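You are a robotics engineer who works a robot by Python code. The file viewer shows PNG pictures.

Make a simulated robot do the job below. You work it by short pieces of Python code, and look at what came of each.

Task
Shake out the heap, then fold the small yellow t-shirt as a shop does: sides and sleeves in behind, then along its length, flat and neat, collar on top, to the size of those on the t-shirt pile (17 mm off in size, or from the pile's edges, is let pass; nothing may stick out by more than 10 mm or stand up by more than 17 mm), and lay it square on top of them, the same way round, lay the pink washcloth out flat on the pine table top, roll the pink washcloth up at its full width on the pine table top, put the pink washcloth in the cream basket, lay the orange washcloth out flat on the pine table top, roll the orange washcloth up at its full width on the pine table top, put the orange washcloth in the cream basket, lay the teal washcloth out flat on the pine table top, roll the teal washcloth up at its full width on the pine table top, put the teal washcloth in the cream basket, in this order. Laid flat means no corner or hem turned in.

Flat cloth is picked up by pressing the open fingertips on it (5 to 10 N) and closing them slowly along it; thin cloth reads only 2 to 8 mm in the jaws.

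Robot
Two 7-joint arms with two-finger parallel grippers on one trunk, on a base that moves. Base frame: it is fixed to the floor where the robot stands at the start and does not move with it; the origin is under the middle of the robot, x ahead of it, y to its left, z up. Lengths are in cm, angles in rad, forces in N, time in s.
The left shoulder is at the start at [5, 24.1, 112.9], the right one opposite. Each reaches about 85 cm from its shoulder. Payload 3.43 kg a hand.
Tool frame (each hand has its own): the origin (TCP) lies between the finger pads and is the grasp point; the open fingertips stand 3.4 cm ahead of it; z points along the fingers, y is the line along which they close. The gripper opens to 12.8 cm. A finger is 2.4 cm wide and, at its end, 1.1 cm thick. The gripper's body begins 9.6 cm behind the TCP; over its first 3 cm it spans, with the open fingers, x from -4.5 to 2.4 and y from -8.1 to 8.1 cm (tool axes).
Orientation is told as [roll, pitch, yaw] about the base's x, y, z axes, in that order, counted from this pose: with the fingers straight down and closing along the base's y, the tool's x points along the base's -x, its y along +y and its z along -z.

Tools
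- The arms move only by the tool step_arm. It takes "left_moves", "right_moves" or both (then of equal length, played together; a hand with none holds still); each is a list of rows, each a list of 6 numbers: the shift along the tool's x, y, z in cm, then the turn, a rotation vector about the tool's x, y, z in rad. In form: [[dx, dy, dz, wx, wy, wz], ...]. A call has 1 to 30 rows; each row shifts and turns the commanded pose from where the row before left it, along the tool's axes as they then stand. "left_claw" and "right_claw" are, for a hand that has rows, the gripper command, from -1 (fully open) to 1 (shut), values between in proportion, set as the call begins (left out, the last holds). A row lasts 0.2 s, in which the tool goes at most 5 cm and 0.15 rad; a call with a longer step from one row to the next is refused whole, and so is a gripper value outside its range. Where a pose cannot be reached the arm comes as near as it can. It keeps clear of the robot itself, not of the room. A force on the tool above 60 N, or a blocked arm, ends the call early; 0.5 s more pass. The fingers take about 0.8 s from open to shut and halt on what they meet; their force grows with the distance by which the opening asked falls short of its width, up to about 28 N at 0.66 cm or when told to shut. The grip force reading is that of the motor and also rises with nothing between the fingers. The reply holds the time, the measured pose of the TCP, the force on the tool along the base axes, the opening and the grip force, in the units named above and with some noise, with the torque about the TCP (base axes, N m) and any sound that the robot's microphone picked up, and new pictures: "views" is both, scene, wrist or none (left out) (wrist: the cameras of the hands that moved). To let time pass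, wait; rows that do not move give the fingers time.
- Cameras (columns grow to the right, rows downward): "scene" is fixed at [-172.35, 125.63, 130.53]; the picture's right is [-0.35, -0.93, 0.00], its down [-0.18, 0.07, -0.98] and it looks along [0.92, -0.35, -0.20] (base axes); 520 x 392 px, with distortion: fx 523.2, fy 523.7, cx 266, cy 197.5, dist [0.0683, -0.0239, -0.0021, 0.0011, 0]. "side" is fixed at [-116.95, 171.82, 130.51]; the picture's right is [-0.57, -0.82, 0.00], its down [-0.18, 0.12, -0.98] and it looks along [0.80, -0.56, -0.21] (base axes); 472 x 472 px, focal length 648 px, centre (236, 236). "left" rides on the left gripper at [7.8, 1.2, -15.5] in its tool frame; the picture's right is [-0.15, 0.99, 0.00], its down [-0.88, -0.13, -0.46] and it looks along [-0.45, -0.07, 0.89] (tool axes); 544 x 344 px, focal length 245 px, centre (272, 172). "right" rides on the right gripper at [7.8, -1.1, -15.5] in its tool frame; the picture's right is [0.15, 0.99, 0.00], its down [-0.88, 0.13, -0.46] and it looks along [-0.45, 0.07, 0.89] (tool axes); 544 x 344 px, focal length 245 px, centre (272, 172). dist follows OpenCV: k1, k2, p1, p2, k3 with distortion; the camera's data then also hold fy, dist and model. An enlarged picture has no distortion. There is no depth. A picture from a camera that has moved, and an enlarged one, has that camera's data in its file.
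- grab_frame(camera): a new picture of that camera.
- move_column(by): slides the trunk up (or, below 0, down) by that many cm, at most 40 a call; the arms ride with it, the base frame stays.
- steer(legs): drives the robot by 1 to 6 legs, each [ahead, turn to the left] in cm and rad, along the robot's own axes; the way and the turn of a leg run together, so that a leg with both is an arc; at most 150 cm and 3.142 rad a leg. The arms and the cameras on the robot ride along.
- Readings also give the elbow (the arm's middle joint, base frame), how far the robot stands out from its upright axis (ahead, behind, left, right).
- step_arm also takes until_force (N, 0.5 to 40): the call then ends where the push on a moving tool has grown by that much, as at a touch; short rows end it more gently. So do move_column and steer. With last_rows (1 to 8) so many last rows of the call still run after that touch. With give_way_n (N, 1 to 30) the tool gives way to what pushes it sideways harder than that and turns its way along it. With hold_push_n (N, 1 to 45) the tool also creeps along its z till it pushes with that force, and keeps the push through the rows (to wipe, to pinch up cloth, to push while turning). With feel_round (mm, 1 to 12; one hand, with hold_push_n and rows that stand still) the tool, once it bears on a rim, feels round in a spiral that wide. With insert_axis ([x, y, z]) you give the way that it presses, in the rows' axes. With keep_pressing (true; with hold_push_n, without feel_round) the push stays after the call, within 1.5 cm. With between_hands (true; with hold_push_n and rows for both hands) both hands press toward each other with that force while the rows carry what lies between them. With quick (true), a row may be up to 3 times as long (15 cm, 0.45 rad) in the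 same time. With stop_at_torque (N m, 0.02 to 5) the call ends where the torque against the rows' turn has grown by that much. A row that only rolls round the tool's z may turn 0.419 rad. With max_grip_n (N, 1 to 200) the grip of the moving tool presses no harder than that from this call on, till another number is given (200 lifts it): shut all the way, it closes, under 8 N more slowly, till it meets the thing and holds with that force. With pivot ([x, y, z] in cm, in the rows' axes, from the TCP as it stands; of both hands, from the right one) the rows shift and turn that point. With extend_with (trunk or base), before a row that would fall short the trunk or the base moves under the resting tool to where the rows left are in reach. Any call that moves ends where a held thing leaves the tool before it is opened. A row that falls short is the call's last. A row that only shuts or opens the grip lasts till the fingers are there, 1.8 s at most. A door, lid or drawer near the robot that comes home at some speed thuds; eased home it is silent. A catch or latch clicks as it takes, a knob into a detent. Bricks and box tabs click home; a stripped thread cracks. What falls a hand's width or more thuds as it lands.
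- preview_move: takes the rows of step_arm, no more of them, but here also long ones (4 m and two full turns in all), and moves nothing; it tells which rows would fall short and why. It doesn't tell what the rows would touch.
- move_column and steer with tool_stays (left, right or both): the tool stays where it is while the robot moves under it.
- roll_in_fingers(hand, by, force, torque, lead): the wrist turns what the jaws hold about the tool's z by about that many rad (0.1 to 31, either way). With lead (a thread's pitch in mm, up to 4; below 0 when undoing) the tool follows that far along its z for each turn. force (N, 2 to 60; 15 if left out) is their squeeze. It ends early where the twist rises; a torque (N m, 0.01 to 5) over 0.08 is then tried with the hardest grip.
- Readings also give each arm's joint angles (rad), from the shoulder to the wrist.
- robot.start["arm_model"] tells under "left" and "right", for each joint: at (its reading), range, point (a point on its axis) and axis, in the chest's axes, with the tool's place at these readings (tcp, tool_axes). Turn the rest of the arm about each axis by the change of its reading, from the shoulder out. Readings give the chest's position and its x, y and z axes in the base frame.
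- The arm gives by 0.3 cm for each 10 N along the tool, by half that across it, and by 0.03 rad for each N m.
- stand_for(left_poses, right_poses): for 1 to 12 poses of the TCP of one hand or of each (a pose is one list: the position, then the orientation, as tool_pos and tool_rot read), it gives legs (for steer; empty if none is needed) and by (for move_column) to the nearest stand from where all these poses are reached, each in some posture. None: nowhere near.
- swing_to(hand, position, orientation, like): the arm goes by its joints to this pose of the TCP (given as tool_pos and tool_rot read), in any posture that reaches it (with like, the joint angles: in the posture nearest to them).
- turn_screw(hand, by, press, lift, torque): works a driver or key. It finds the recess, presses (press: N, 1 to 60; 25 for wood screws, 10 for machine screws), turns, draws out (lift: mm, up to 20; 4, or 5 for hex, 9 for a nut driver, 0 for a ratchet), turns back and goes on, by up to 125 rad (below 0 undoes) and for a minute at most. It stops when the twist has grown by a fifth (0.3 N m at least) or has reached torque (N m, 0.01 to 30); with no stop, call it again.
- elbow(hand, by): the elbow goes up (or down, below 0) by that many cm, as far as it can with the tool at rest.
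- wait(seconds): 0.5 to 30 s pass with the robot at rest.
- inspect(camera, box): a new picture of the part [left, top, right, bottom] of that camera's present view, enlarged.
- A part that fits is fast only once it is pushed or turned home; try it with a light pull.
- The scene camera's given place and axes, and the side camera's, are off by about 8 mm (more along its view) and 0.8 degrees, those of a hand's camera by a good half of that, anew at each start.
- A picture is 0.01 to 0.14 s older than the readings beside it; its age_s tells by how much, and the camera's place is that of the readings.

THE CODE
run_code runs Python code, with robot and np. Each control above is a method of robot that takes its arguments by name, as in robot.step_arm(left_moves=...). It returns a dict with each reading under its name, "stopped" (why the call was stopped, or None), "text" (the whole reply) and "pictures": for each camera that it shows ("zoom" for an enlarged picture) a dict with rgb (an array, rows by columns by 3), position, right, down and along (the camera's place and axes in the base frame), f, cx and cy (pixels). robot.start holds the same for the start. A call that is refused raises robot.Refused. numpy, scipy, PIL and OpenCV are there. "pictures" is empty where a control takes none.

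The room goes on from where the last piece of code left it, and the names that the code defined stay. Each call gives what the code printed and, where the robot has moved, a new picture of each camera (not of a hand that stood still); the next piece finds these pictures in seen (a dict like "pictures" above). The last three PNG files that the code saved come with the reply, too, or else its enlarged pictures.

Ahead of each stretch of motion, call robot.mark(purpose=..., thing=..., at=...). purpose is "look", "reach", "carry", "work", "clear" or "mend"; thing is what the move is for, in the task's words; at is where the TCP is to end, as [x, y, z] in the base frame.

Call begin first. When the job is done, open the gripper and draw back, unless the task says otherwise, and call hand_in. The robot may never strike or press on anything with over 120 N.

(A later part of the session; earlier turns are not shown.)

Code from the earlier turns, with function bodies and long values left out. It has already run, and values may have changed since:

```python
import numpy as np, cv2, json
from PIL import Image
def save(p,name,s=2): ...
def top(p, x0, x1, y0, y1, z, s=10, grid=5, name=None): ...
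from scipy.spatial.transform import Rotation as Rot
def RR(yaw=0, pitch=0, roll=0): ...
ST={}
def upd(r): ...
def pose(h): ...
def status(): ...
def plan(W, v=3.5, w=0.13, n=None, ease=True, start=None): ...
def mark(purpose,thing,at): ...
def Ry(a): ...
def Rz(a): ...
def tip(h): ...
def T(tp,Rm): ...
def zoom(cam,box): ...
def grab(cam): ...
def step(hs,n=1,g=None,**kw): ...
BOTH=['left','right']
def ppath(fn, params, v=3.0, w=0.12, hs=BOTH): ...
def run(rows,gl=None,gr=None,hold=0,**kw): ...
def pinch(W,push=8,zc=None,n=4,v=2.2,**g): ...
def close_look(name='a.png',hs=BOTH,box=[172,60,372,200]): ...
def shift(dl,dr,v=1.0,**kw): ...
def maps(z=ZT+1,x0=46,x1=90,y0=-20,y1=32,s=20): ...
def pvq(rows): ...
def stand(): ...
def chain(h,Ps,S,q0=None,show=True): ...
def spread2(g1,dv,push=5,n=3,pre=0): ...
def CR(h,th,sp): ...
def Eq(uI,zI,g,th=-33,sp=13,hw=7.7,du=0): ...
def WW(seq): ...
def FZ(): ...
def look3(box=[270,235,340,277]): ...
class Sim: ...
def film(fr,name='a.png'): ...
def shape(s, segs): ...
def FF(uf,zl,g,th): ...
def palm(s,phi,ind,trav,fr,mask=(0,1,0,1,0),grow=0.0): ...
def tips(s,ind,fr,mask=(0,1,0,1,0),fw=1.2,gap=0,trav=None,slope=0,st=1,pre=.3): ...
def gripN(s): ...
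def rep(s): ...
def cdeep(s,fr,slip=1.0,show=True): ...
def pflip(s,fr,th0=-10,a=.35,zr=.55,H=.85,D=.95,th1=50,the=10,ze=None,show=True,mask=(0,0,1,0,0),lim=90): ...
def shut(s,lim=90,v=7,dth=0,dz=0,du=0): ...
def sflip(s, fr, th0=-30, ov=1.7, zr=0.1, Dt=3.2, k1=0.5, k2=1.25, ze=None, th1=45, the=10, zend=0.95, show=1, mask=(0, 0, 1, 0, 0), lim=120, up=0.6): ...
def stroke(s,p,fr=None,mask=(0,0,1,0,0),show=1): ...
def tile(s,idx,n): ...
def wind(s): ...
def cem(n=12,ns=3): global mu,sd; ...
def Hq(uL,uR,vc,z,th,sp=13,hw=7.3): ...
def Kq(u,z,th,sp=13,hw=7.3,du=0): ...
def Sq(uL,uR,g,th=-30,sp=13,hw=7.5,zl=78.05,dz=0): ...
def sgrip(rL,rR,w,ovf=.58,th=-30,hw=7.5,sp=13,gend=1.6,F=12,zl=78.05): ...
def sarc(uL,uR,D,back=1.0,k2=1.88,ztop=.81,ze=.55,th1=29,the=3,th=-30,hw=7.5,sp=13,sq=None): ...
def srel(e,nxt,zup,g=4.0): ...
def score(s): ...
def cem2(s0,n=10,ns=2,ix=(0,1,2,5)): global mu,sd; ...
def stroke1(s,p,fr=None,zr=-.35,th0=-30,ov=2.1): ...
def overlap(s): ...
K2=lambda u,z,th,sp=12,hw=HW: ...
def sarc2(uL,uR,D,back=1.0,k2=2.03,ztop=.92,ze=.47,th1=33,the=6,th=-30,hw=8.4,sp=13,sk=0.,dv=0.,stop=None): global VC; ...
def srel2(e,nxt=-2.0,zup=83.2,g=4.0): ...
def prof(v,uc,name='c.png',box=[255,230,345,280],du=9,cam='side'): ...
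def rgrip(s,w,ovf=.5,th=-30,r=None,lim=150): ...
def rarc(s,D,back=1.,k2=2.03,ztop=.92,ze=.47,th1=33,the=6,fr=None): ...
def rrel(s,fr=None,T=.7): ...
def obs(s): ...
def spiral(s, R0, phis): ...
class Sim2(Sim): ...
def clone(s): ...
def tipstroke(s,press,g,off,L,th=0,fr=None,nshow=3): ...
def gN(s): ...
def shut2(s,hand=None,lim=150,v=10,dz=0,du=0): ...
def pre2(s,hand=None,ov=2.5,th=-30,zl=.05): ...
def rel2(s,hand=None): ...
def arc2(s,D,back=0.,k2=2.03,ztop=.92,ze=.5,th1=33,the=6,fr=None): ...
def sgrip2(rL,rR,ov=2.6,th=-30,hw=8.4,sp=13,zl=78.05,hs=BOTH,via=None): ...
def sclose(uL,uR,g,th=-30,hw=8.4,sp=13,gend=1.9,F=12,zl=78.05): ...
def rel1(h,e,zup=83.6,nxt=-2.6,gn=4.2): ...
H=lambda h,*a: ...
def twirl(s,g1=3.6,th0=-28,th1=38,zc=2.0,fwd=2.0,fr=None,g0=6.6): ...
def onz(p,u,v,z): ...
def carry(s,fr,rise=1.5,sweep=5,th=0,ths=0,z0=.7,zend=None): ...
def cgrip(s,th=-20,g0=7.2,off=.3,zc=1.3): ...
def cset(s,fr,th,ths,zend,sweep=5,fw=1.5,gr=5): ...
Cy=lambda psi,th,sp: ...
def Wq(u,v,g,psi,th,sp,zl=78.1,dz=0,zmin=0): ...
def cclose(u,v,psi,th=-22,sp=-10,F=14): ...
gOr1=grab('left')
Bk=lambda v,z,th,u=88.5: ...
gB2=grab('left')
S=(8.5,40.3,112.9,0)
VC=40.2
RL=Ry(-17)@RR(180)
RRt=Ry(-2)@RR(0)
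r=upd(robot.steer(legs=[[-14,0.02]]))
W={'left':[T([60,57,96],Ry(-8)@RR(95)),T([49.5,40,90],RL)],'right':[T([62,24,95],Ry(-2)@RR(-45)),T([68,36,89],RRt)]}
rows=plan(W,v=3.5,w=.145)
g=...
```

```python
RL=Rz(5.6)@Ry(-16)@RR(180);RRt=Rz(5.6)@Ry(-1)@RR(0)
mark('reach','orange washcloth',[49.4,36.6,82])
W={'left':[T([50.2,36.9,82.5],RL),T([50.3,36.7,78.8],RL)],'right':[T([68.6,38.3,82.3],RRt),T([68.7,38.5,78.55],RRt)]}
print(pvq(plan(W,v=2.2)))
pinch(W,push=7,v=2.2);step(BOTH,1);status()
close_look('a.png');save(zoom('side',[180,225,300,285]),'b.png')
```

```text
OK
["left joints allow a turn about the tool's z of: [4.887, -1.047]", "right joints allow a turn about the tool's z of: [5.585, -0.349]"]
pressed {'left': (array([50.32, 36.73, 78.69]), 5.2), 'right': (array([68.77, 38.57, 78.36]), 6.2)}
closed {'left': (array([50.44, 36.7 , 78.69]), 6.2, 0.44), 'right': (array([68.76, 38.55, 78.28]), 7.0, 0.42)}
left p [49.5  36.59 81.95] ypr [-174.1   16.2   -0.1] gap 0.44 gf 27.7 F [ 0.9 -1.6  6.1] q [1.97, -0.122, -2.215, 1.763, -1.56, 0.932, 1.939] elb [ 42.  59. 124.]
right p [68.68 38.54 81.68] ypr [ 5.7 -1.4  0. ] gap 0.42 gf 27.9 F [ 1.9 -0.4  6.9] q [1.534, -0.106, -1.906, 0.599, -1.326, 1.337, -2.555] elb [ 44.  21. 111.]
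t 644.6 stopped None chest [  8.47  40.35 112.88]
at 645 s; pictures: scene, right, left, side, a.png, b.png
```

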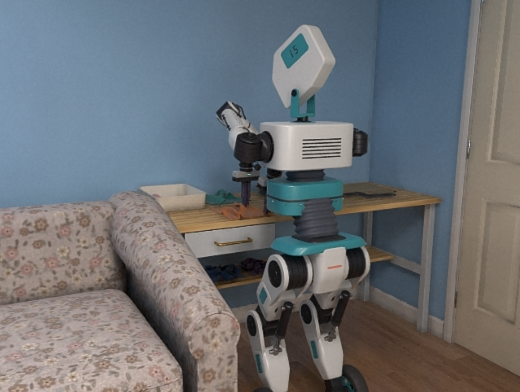

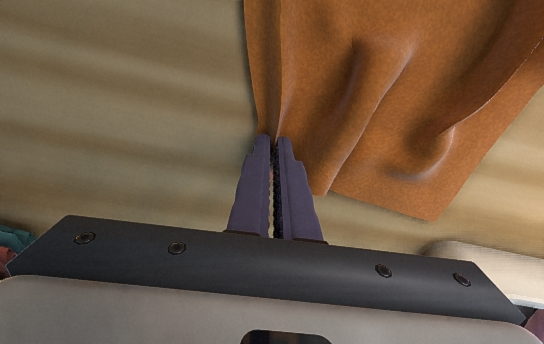

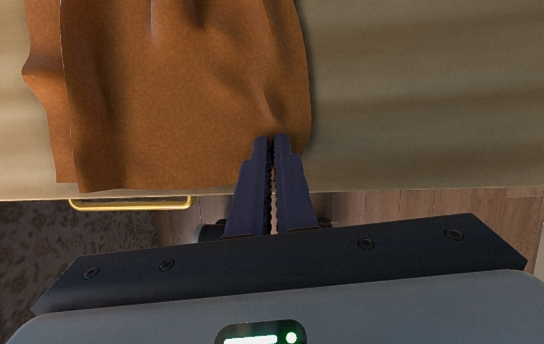

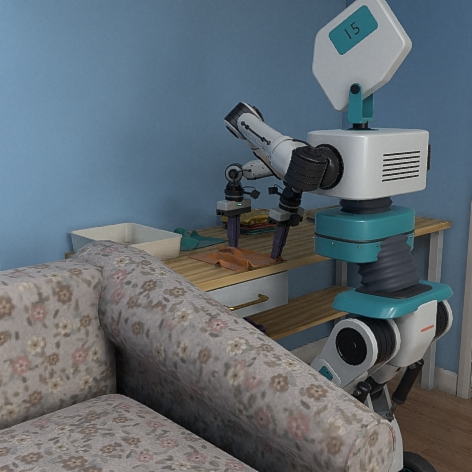

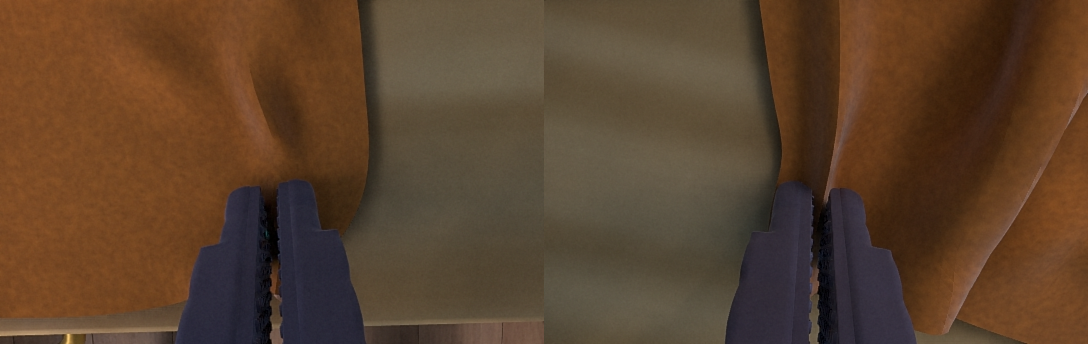

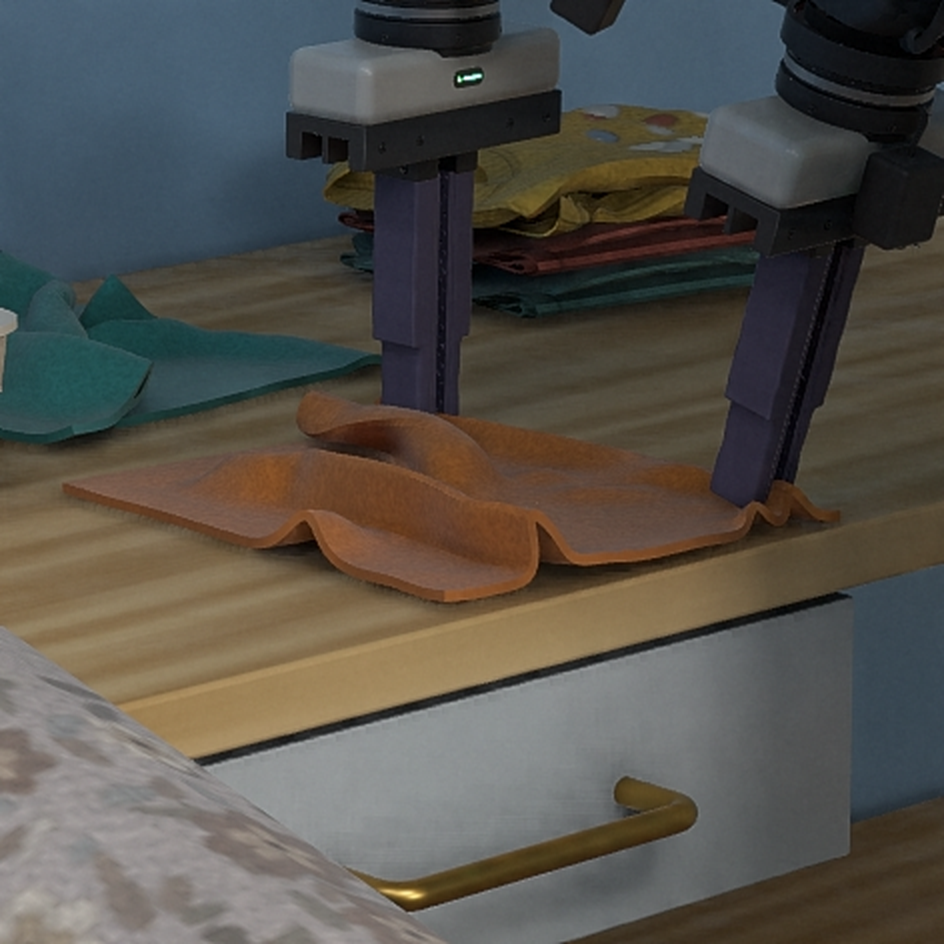

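```python
def PQ(u,v,z,psi,th,hw,spL,spR,dz=0):
    return {h:T(np.array([u,v,z+sg*dz])+Rz(psi)@np.array([0,sg*hw,0]),Rz(psi)@CR(h,th,sp)) for h,sg,sp in [('left',1,spL),('right',-1,spR)]}
c=(tip('left')+tip('right'))/2;d=tip('left')-tip('right');hw0=np.hypot(*d[:2])/2;psi0=np.degrees(np.arctan2(d[1],d[0]))-90;print(c,hw0,psi0)
p0=[*c,psi0,0,hw0,16,-1,d[2]/2];print([Rot.from_matrix(PQ(*p0)[h][1].T@pose(h)[1]).magnitude() for h in BOTH])
prm=[p0,[59.3,38.3,84,93,-8,hw0+.1,16,-1,.15],[59.5,40,94,74,-22,hw0+.2,14,1,.1],[64,40.5,102.5,36,-32,hw0+.25,11,4,.1],[73,VC,106,0,-36,hw0+.25,9,6,.1]]
rows=ppath(PQ,prm,v=3.2,w=.135);print(len(rows['left']),pvq(rows))
if pvq(rows)=='OK':
    mark('carry','orange washcloth',[71,49.6,108.7])
    run(rows,hold=1,max_grip_n=200);status()
    save(zoom('side',[150,140,300,280]),'a.png');save(zoom('scene',[180,120,300,230]),'b.png')
```

```text
[59.6  37.62 78.48] 9.204632703469072 -264.21922009572415
[0.00532186840293127, 0.007780659310420191]
62 left hand would fall short: row 4, 5, 6, 7, 8, 9, 10, 11, 12, 13, 14 (row 4: joint 2 at its end (1 is at the shoulder); short by 3.5 cm and 0.349 rad; another posture of  | right hand would fall short: row 2, 3, 4, 5, 6, 7, 8, 9, 10, 13, 14, 15 (row 2: joint 7 at its end (1 is at the shoulder); short by 0.4 cm and 0.035 rad; another posture
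at 645 s; pictures: scene, side
```

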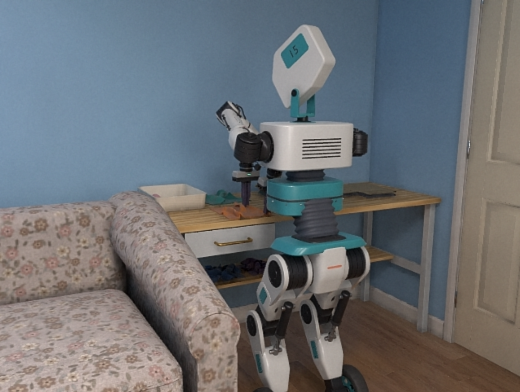

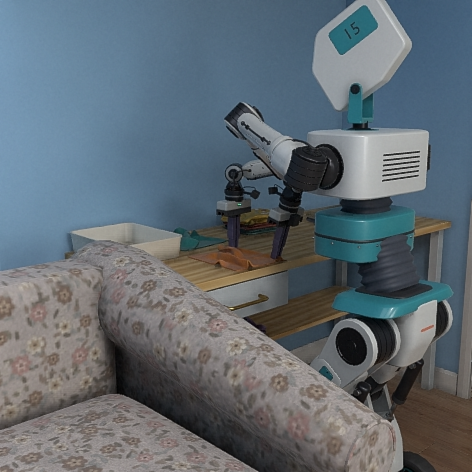

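```python
p0[3]=psi0%360
prm[0]=p0
rows=ppath(PQ,prm,v=3.2,w=.135);print(len(rows['left']),pvq(rows))
if pvq(rows)=='OK':
    mark('carry','orange washcloth',[71,49.6,108.7])
    run(rows,hold=1,max_grip_n=200);status()
    save(zoom('side',[150,140,300,280]),'a.png');save(zoom('scene',[180,120,300,230]),'b.png')
```

```text
17 OK
left p [ 71.22  50.3  108.31] ypr [ 85.    7.4 -36.1] gap 0.38 gf 25.7 F [-1.6 -3.6 -1.1] q [2.14, 0.466, -1.944, 1.494, -1.501, 1.037, -0.567] elb [ 38.  77. 128.]
right p [ 71.16  30.32 108.22] ypr [-86.7   5.2  36. ] gap 0.42 gf 28.0 F [ 1.4 -0.3  0.3] q [2.136, 0.443, -1.937, 1.489, -1.536, 1.084, -0.527] elb [ 38.   5. 128.]
t 648.7 stopped None chest [  8.56  40.35 112.82]
at 649 s; pictures: scene, right, left, side, a.png, b.png
```

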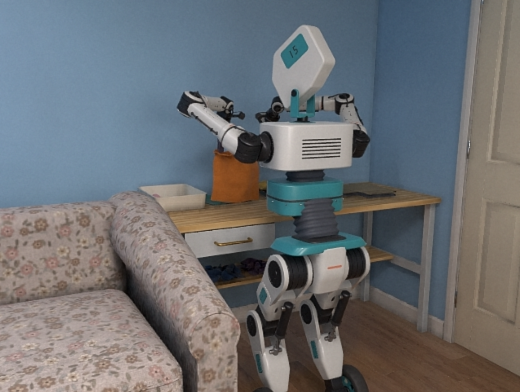

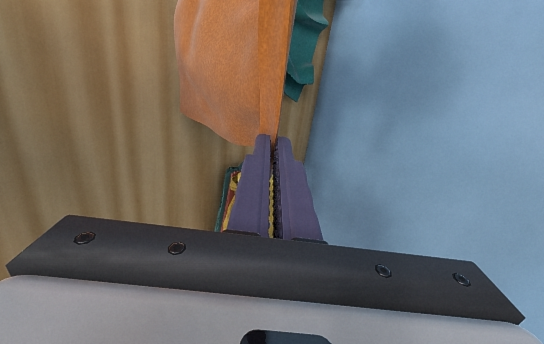

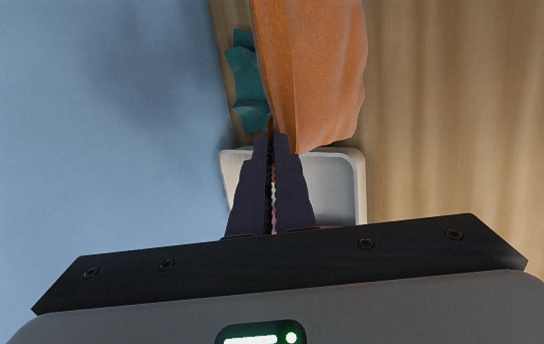

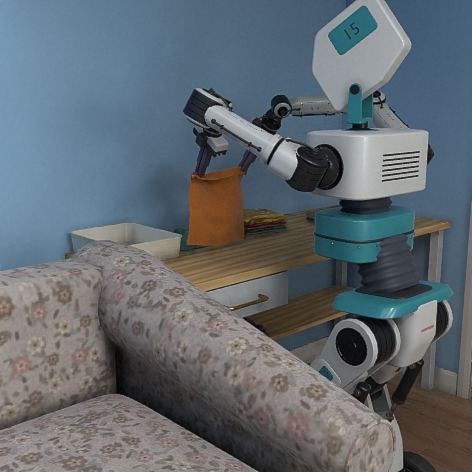

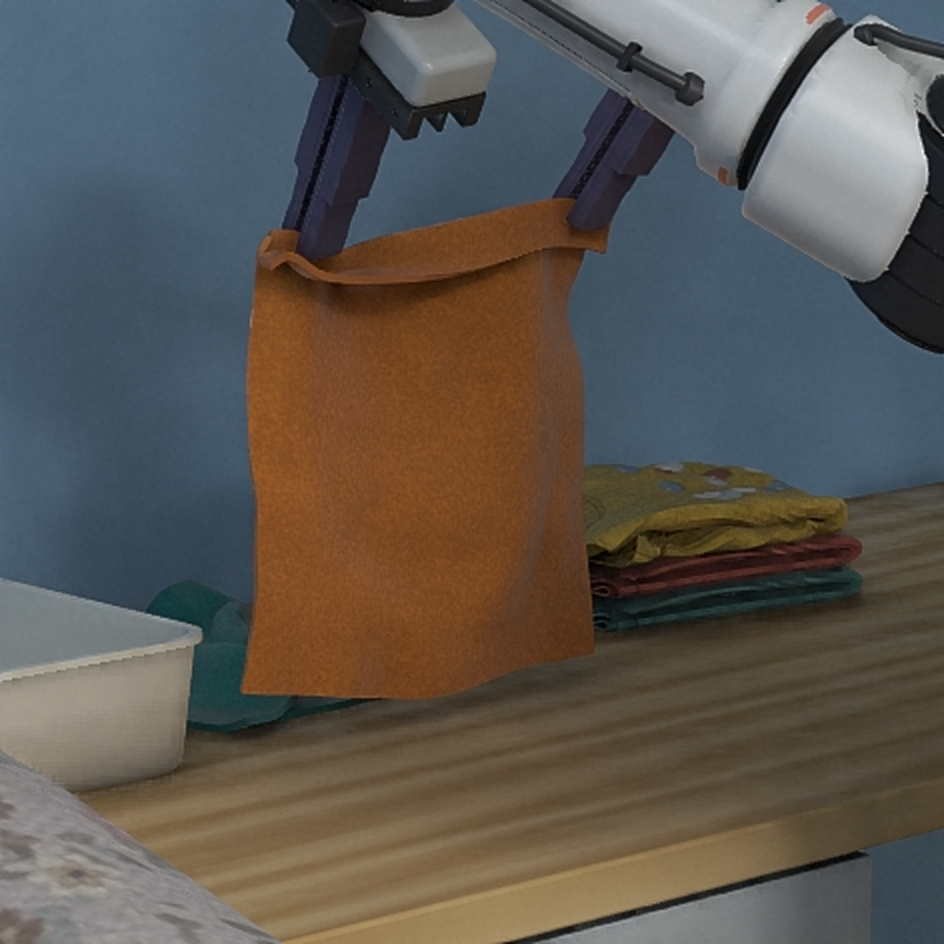

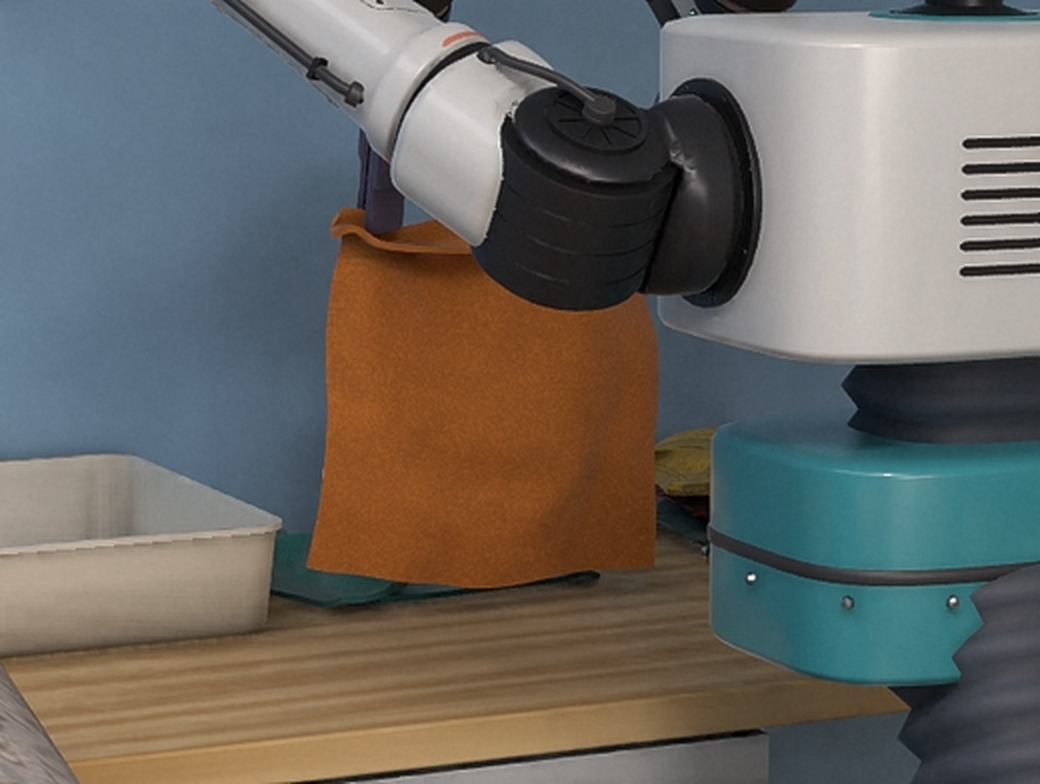

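```python
hw1=hw0+.25
Lq=lambda u,z,th,psi=0,hw=hw1:PQ(u,VC,z,psi,th,hw,9,6,.05)
prm=[(73,106,-36),(75.8,102.8,-36),(72,99,-33),(63,91.2,-20),(55,84.2,-4),(51.8,81.3,5)]
rows=ppath(Lq,prm,v=2.8,w=.12);print(len(rows['left']),pvq(rows))
mark('carry','orange washcloth',[52,49.6,84.7])
run(rows,hold=1)
def lookO(u0=44,u1=84,z=78.2,box=[170,222,300,287]):
    global g
    save(zoom('side',box),'a.png');g={h:grab(h) for h in BOTH};ims=[]
    for h in BOTH:
        top(g[h],u0,u1,VC-17,VC+17,z,s=16,grid=2,name='b.png');ims.append(np.array(Image.open('b.png')))
    Image.fromarray(np.clip(np.hstack(ims)*1.3,0,255).astype(np.uint8)).save('b.png')
lookO()
```

```text
14 OK
at 655 s; pictures: scene, right, left, side, a.png, b.png
```

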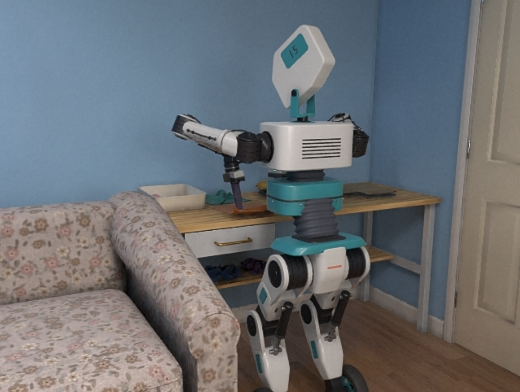

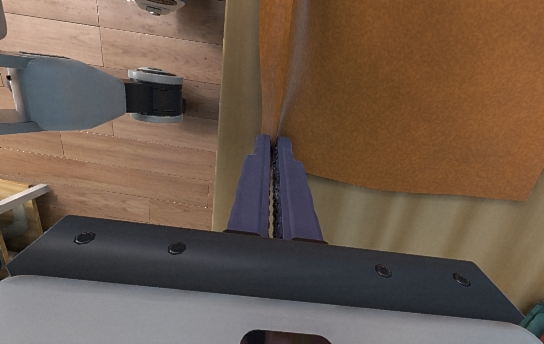

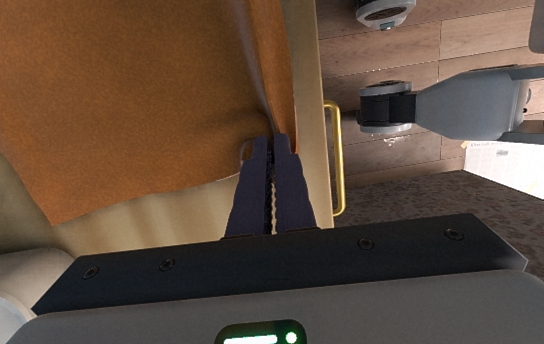

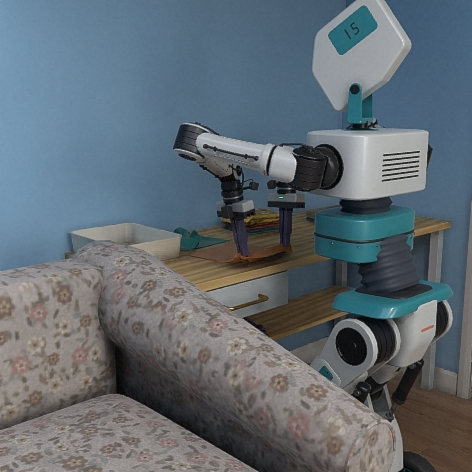

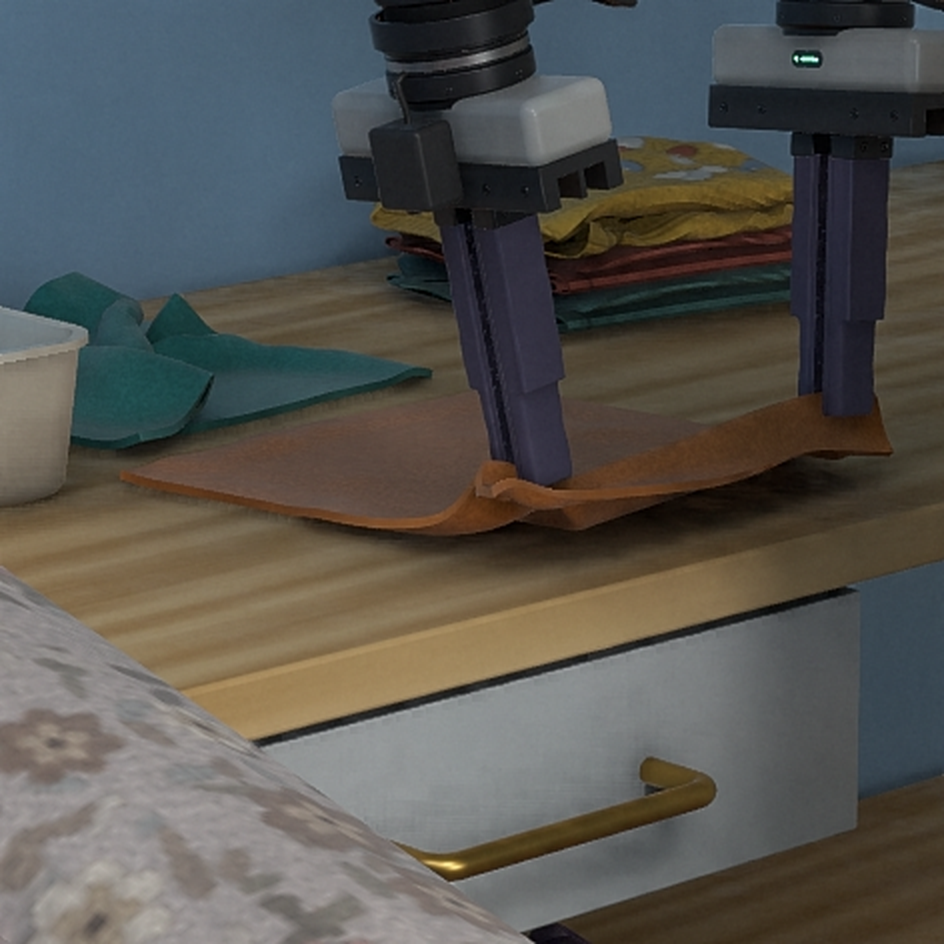

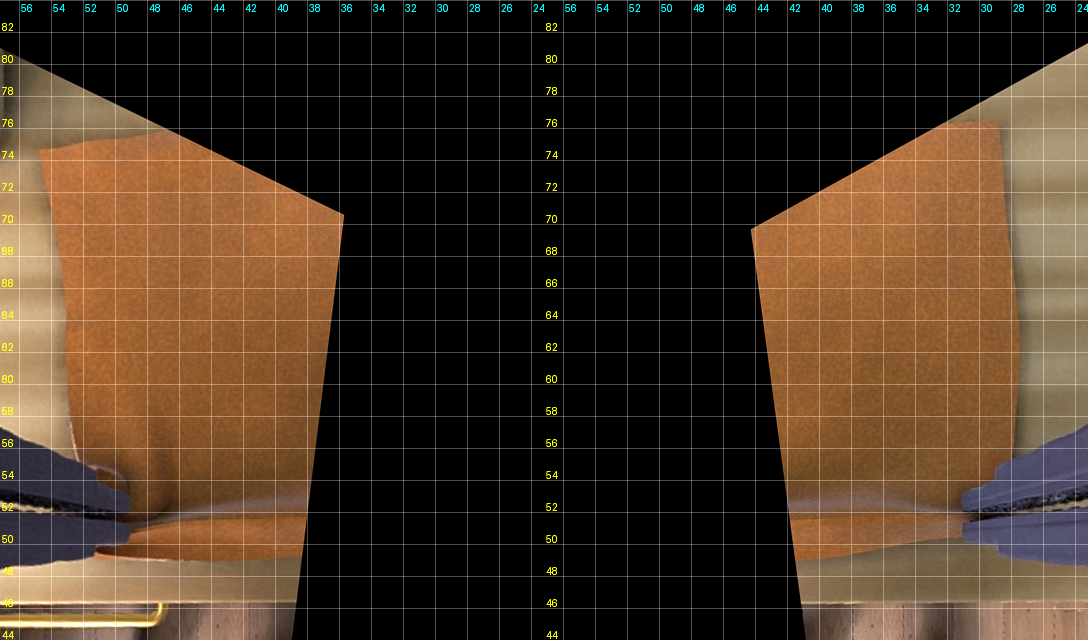

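```python
mark('work','orange washcloth',[51.3,49.9,82])
prm=[(51.8,81.3,5,0,hw1),(51.3,80.3,9,0,hw1+.15),(51.3,79.2,4,0,hw1+.25),(51.3,78.6,0,0,hw1+.3)]
rows=ppath(Lq,prm,v=1.0,w=.1);print(len(rows['left']),pvq(rows));run(rows,hold=1);print(FZ(),tip('left'),tip('right'))
spread2(3.7,[-1.3,0,0],push=5,n=2,pre=1)
mark('clear','orange washcloth',[47,48.7,85.5])
rows=plan(WW([Hq(50,50,VC,81.5,-3,9,9.5),Eq(48.5,82.2,3.4,-24,12,8.8)]),v=2,w=.14);print(pvq(rows));run(rows,gl=3.4,gr=3.4,max_grip_n=200)
lookO(42,82)
```

```text
5 OK
[7.4, 5.3] [51.31 49.88 78.85] [51.24 30.5  78.74]
[(array([50.2 , 49.92, 78.54]), 5.8, 3.65), (array([49.99, 30.43, 78.46]), 3.0, 3.72)] None
OK
at 660 s; pictures: scene, right, left, side, a.png, b.png
```

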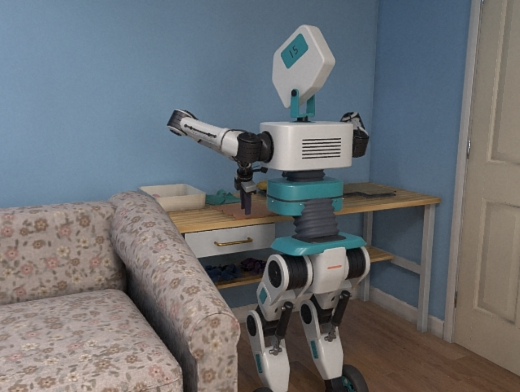

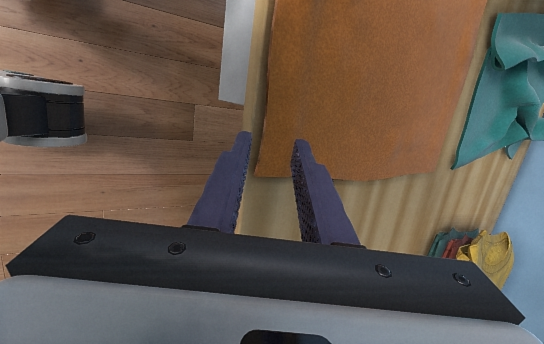

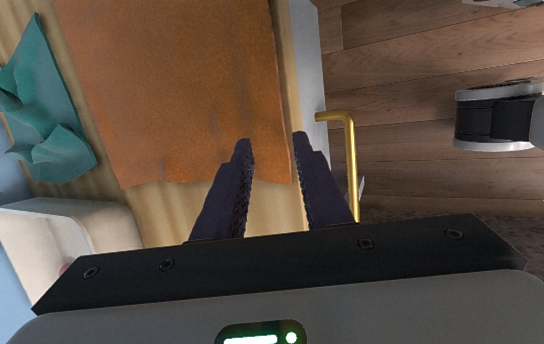

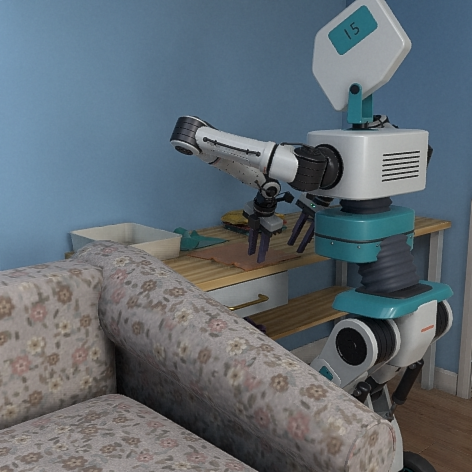

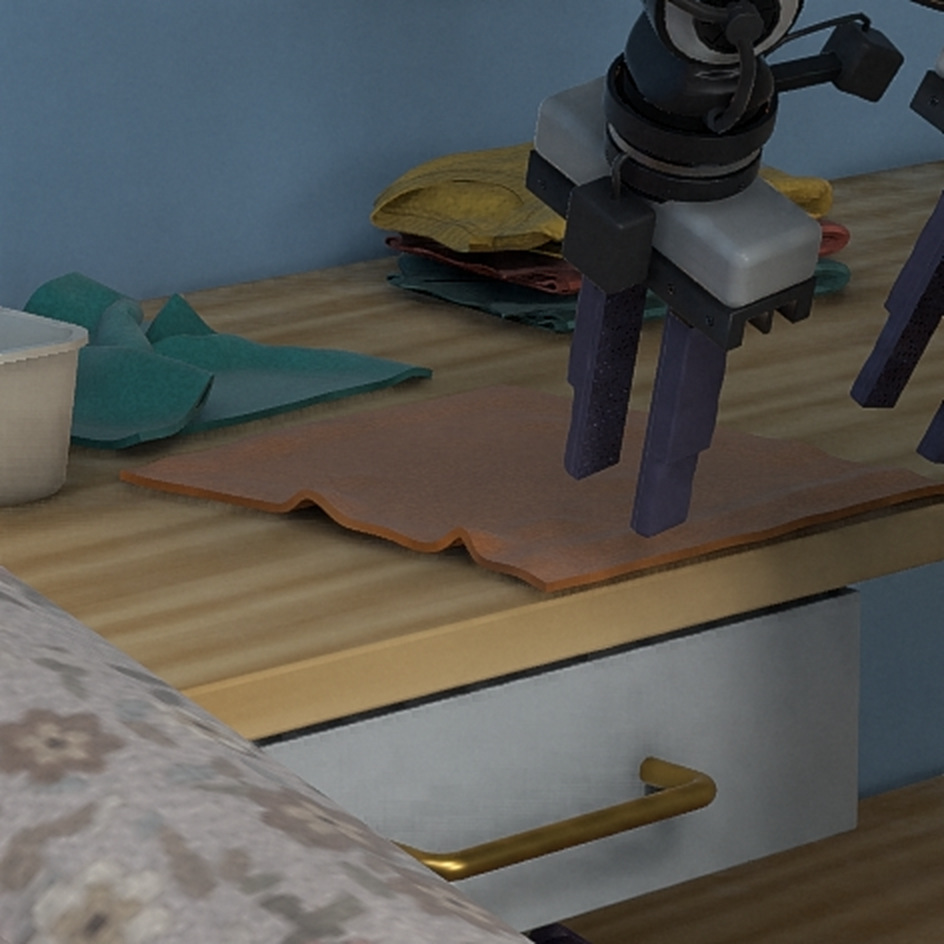

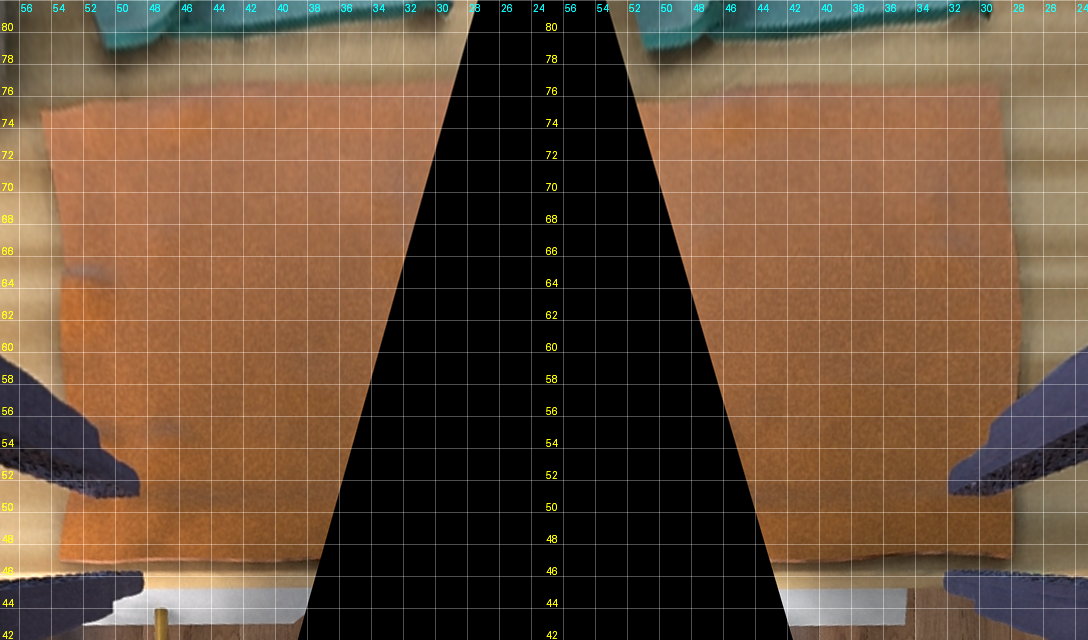

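```python
VC=40.6;HW=8.5
def edgegrip(uh=47.1,hw=8.5):
    uI=uh+2.4;g0=(uI-46.3)/.839;f0=FZ()
    rows=plan(WW([Eq(uI-.2,79.5,g0,hw=hw),Eq(uI,78.15,g0,hw=hw)]),v=1.2,w=.13);assert pvq(rows)=='OK',pvq(rows)
    run(rows,gl=g0,gr=g0,hold=1,max_grip_n=200);print(f0,FZ())
    dF=np.array(FZ())-f0
    if not(dF.min()>1.0 and dF.max()<13): return False
    for gg in np.linspace(g0,1.0,4)[1:]:
        run(plan(WW([Eq((46.3 if gg>1.1 else 46.2)+gg*0.839,78.15,gg,hw=hw)]),n=2,ease=False),gl=gg,gr=gg);print(round(gg,2),FZ(),[ST[h+'_finger_gap'] for h in BOTH])
    return True
S=stand()
for h in BOTH: chain(h,[Eq(49.5,78.15,3.8,hw=8.5)[h],Eq(46.55,78.3,.2,hw=8.5)[h],K2(50.6,81.1,46,20,8.7)[h],K2(53.2,80.6,42,20,8.7)[h],K2(54.8,80.9,36,20,8.7)[h]],S)
print(pvq(plan(WW([Eq(49.5,78.15,3.8,hw=8.5),Eq(46.55,78.3,.2,hw=8.5),K2(48.8,80.9,12,16,8.6),K2(50.6,81.1,46,20,8.7),K2(53.2,80.6,42,20,8.7),K2(54.8,80.9,36,20,8.7)]),v=3,w=.14)))
```

```text
l OK  [ 1.68  0.59 -2.29  2.41 -2.72  1.14  0.59] elb [ 40.  80. 114.] wrist(chest) [ 25.  15. -13.]
l OK  [ 1.7   0.58 -2.28  2.47 -2.7   1.18  0.61] elb [ 40.  80. 115.] wrist(chest) [ 23.  15. -12.]
l OK  [ 1.54  0.25 -2.15  0.84 -0.49  1.67 -1.04] elb [ 44.  70. 111.] wrist(chest) [ 60.  18. -14.]
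l OK  [ 1.53  0.2  -2.15  0.73 -0.51  1.68 -1.09] elb [ 44.  69. 111.] wrist(chest) [ 62.  18. -13.]
l OK  [ 1.59  0.24 -2.15  0.82 -0.55  1.58 -1.09] elb [ 44.  70. 112.] wrist(chest) [ 61.  18. -11.]
r OK  [ 1.65  0.58 -2.25  2.4  -2.71  1.16  0.56] elb [ 40.   0. 114.] wrist(chest) [ 25. -14. -13.]
r OK  [ 1.66  0.58 -2.24  2.46 -2.69  1.2   0.58] elb [ 40.   1. 114.] wrist(chest) [ 23. -14. -12.]
r OK  [ 1.51  0.25 -2.06  0.83 -0.56  1.69 -1.  ] elb [ 44.  10. 110.] wrist(chest) [ 60. -18. -14.]
r OK  [ 1.5   0.2  -2.06  0.71 -0.59  1.7  -1.06] elb [ 44.  12. 110.] wrist(chest) [ 62. -18. -13.]
r OK  [ 1.55  0.24 -2.05  0.8  -0.63  1.6  -1.05] elb [ 44.  11. 111.] wrist(chest) [ 61. -18. -11.]
OK
at 660 s; pictures: scene, side
```

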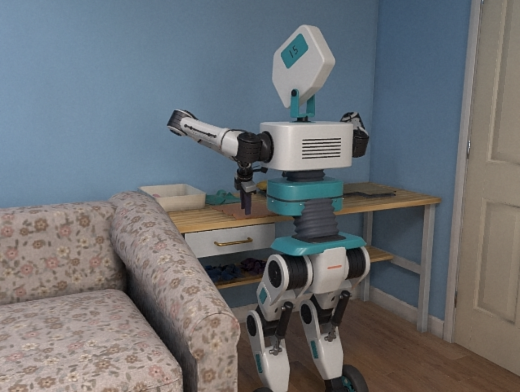

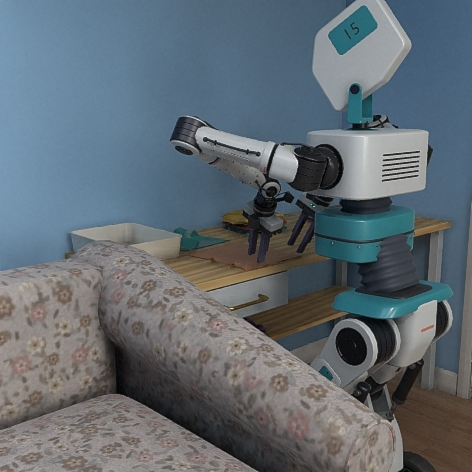

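```python
upd(robot.wait(seconds=1.5))
mark('work','orange washcloth',[44.5,49.8,81.3])
ok=edgegrip(47.1)
if ok:
    run(plan(WW([Eq(46.55,78.3,0.2,hw=8.5)]),n=2,ease=False),gl=0,gr=0,hold=2,max_grip_n=12);print(FZ(),[ST[h+'_finger_gap'] for h in BOTH],[tip(h).round(2) for h in BOTH])
look3([215,240,305,290])
```

```text
[-0.1, 0.2] [6.2, 3.4]
2.88 [5.2, 5.9] [3.3, 3.07]
1.94 [5.2, 4.3] [2.27, 2.18]
1.0 [3.6, 4.1] [1.34, 1.15]
[-1.3, 2.4] [0.94, 0.59] [array([46.3 , 49.1 , 78.25]), array([46.28, 32.06, 78.31])]
at 668 s; pictures: scene, right, left, side, a.png, b.png
```

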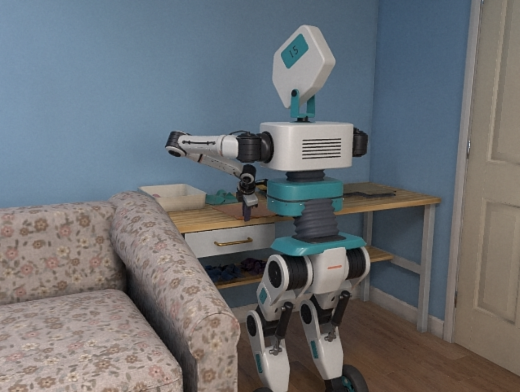

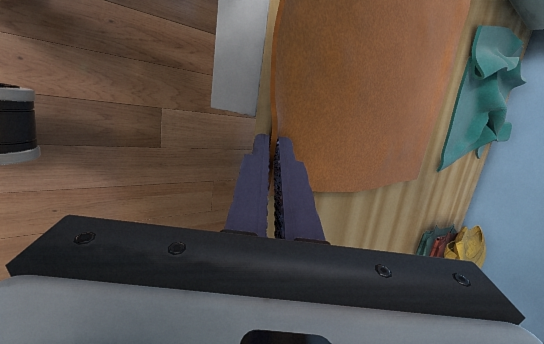

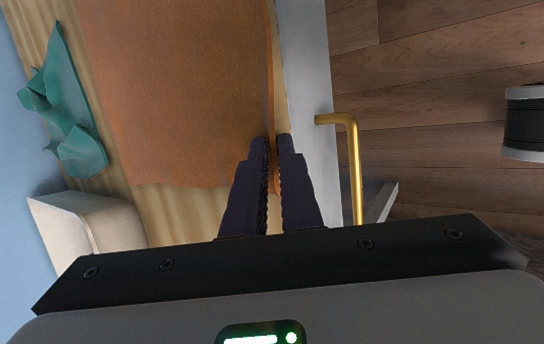

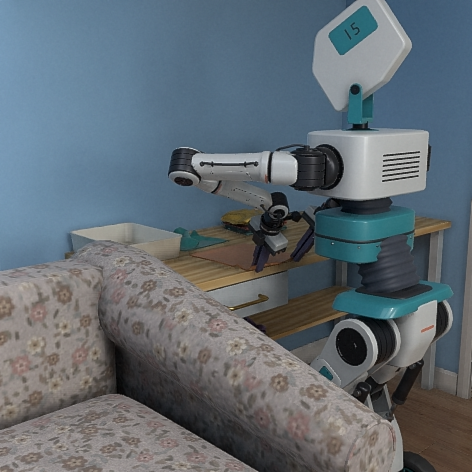

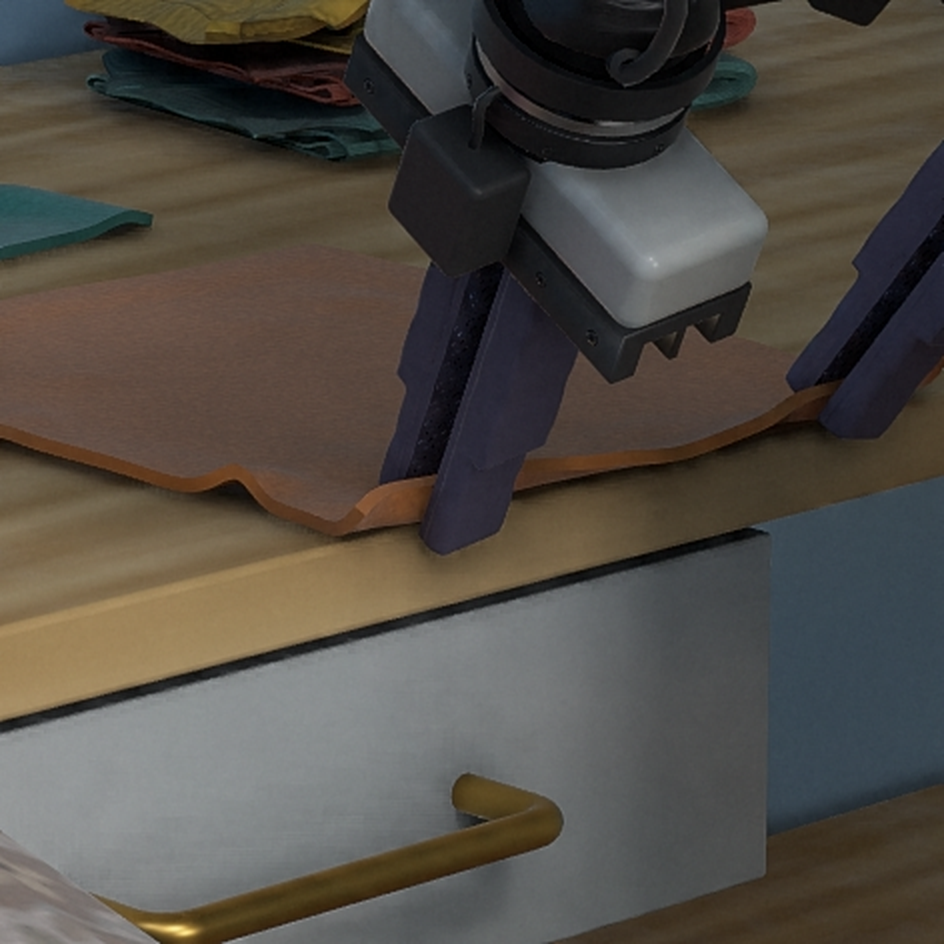

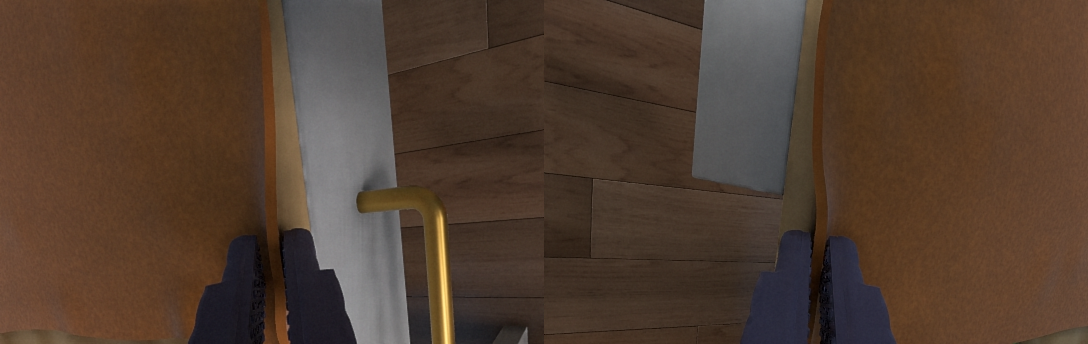

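```python
shift([-.4,0,.2],[-.3,0,.15],v=.3,hold=2);print(FZ(),[ST[h+'_finger_gap'] for h in BOTH],[tip(h).round(2) for h in BOTH])
close_look('c.png',box=[212,90,332,190])
if max(ST[h+'_finger_gap'] for h in BOTH)<.45 and min(ST[h+'_finger_gap'] for h in BOTH)>.05:
    c=(tip('left')+tip('right'))/2
    rows=ppath(K2,[[c[0],c[2],-33,13,8.5],[46.7,80.0,-15,14,8.55],[48.3,81.1,14,17,8.6],[50.2,81.2,46,20,8.65]],v=1.2,w=0.14);print(len(rows['left']),pvq(rows))
    run(rows,hold=1,max_grip_n=200);print(FZ(),[ST[h+'_finger_gap'] for h in BOTH])
look3([205,232,305,290])
```

```text
[2.7, 3.8] [0.42, 0.46] [array([46.46, 49.17, 78.63]), array([46.24, 32.09, 78.5 ])]
at 669 s; pictures: scene, left, side, c.png, a.png, b.png
```

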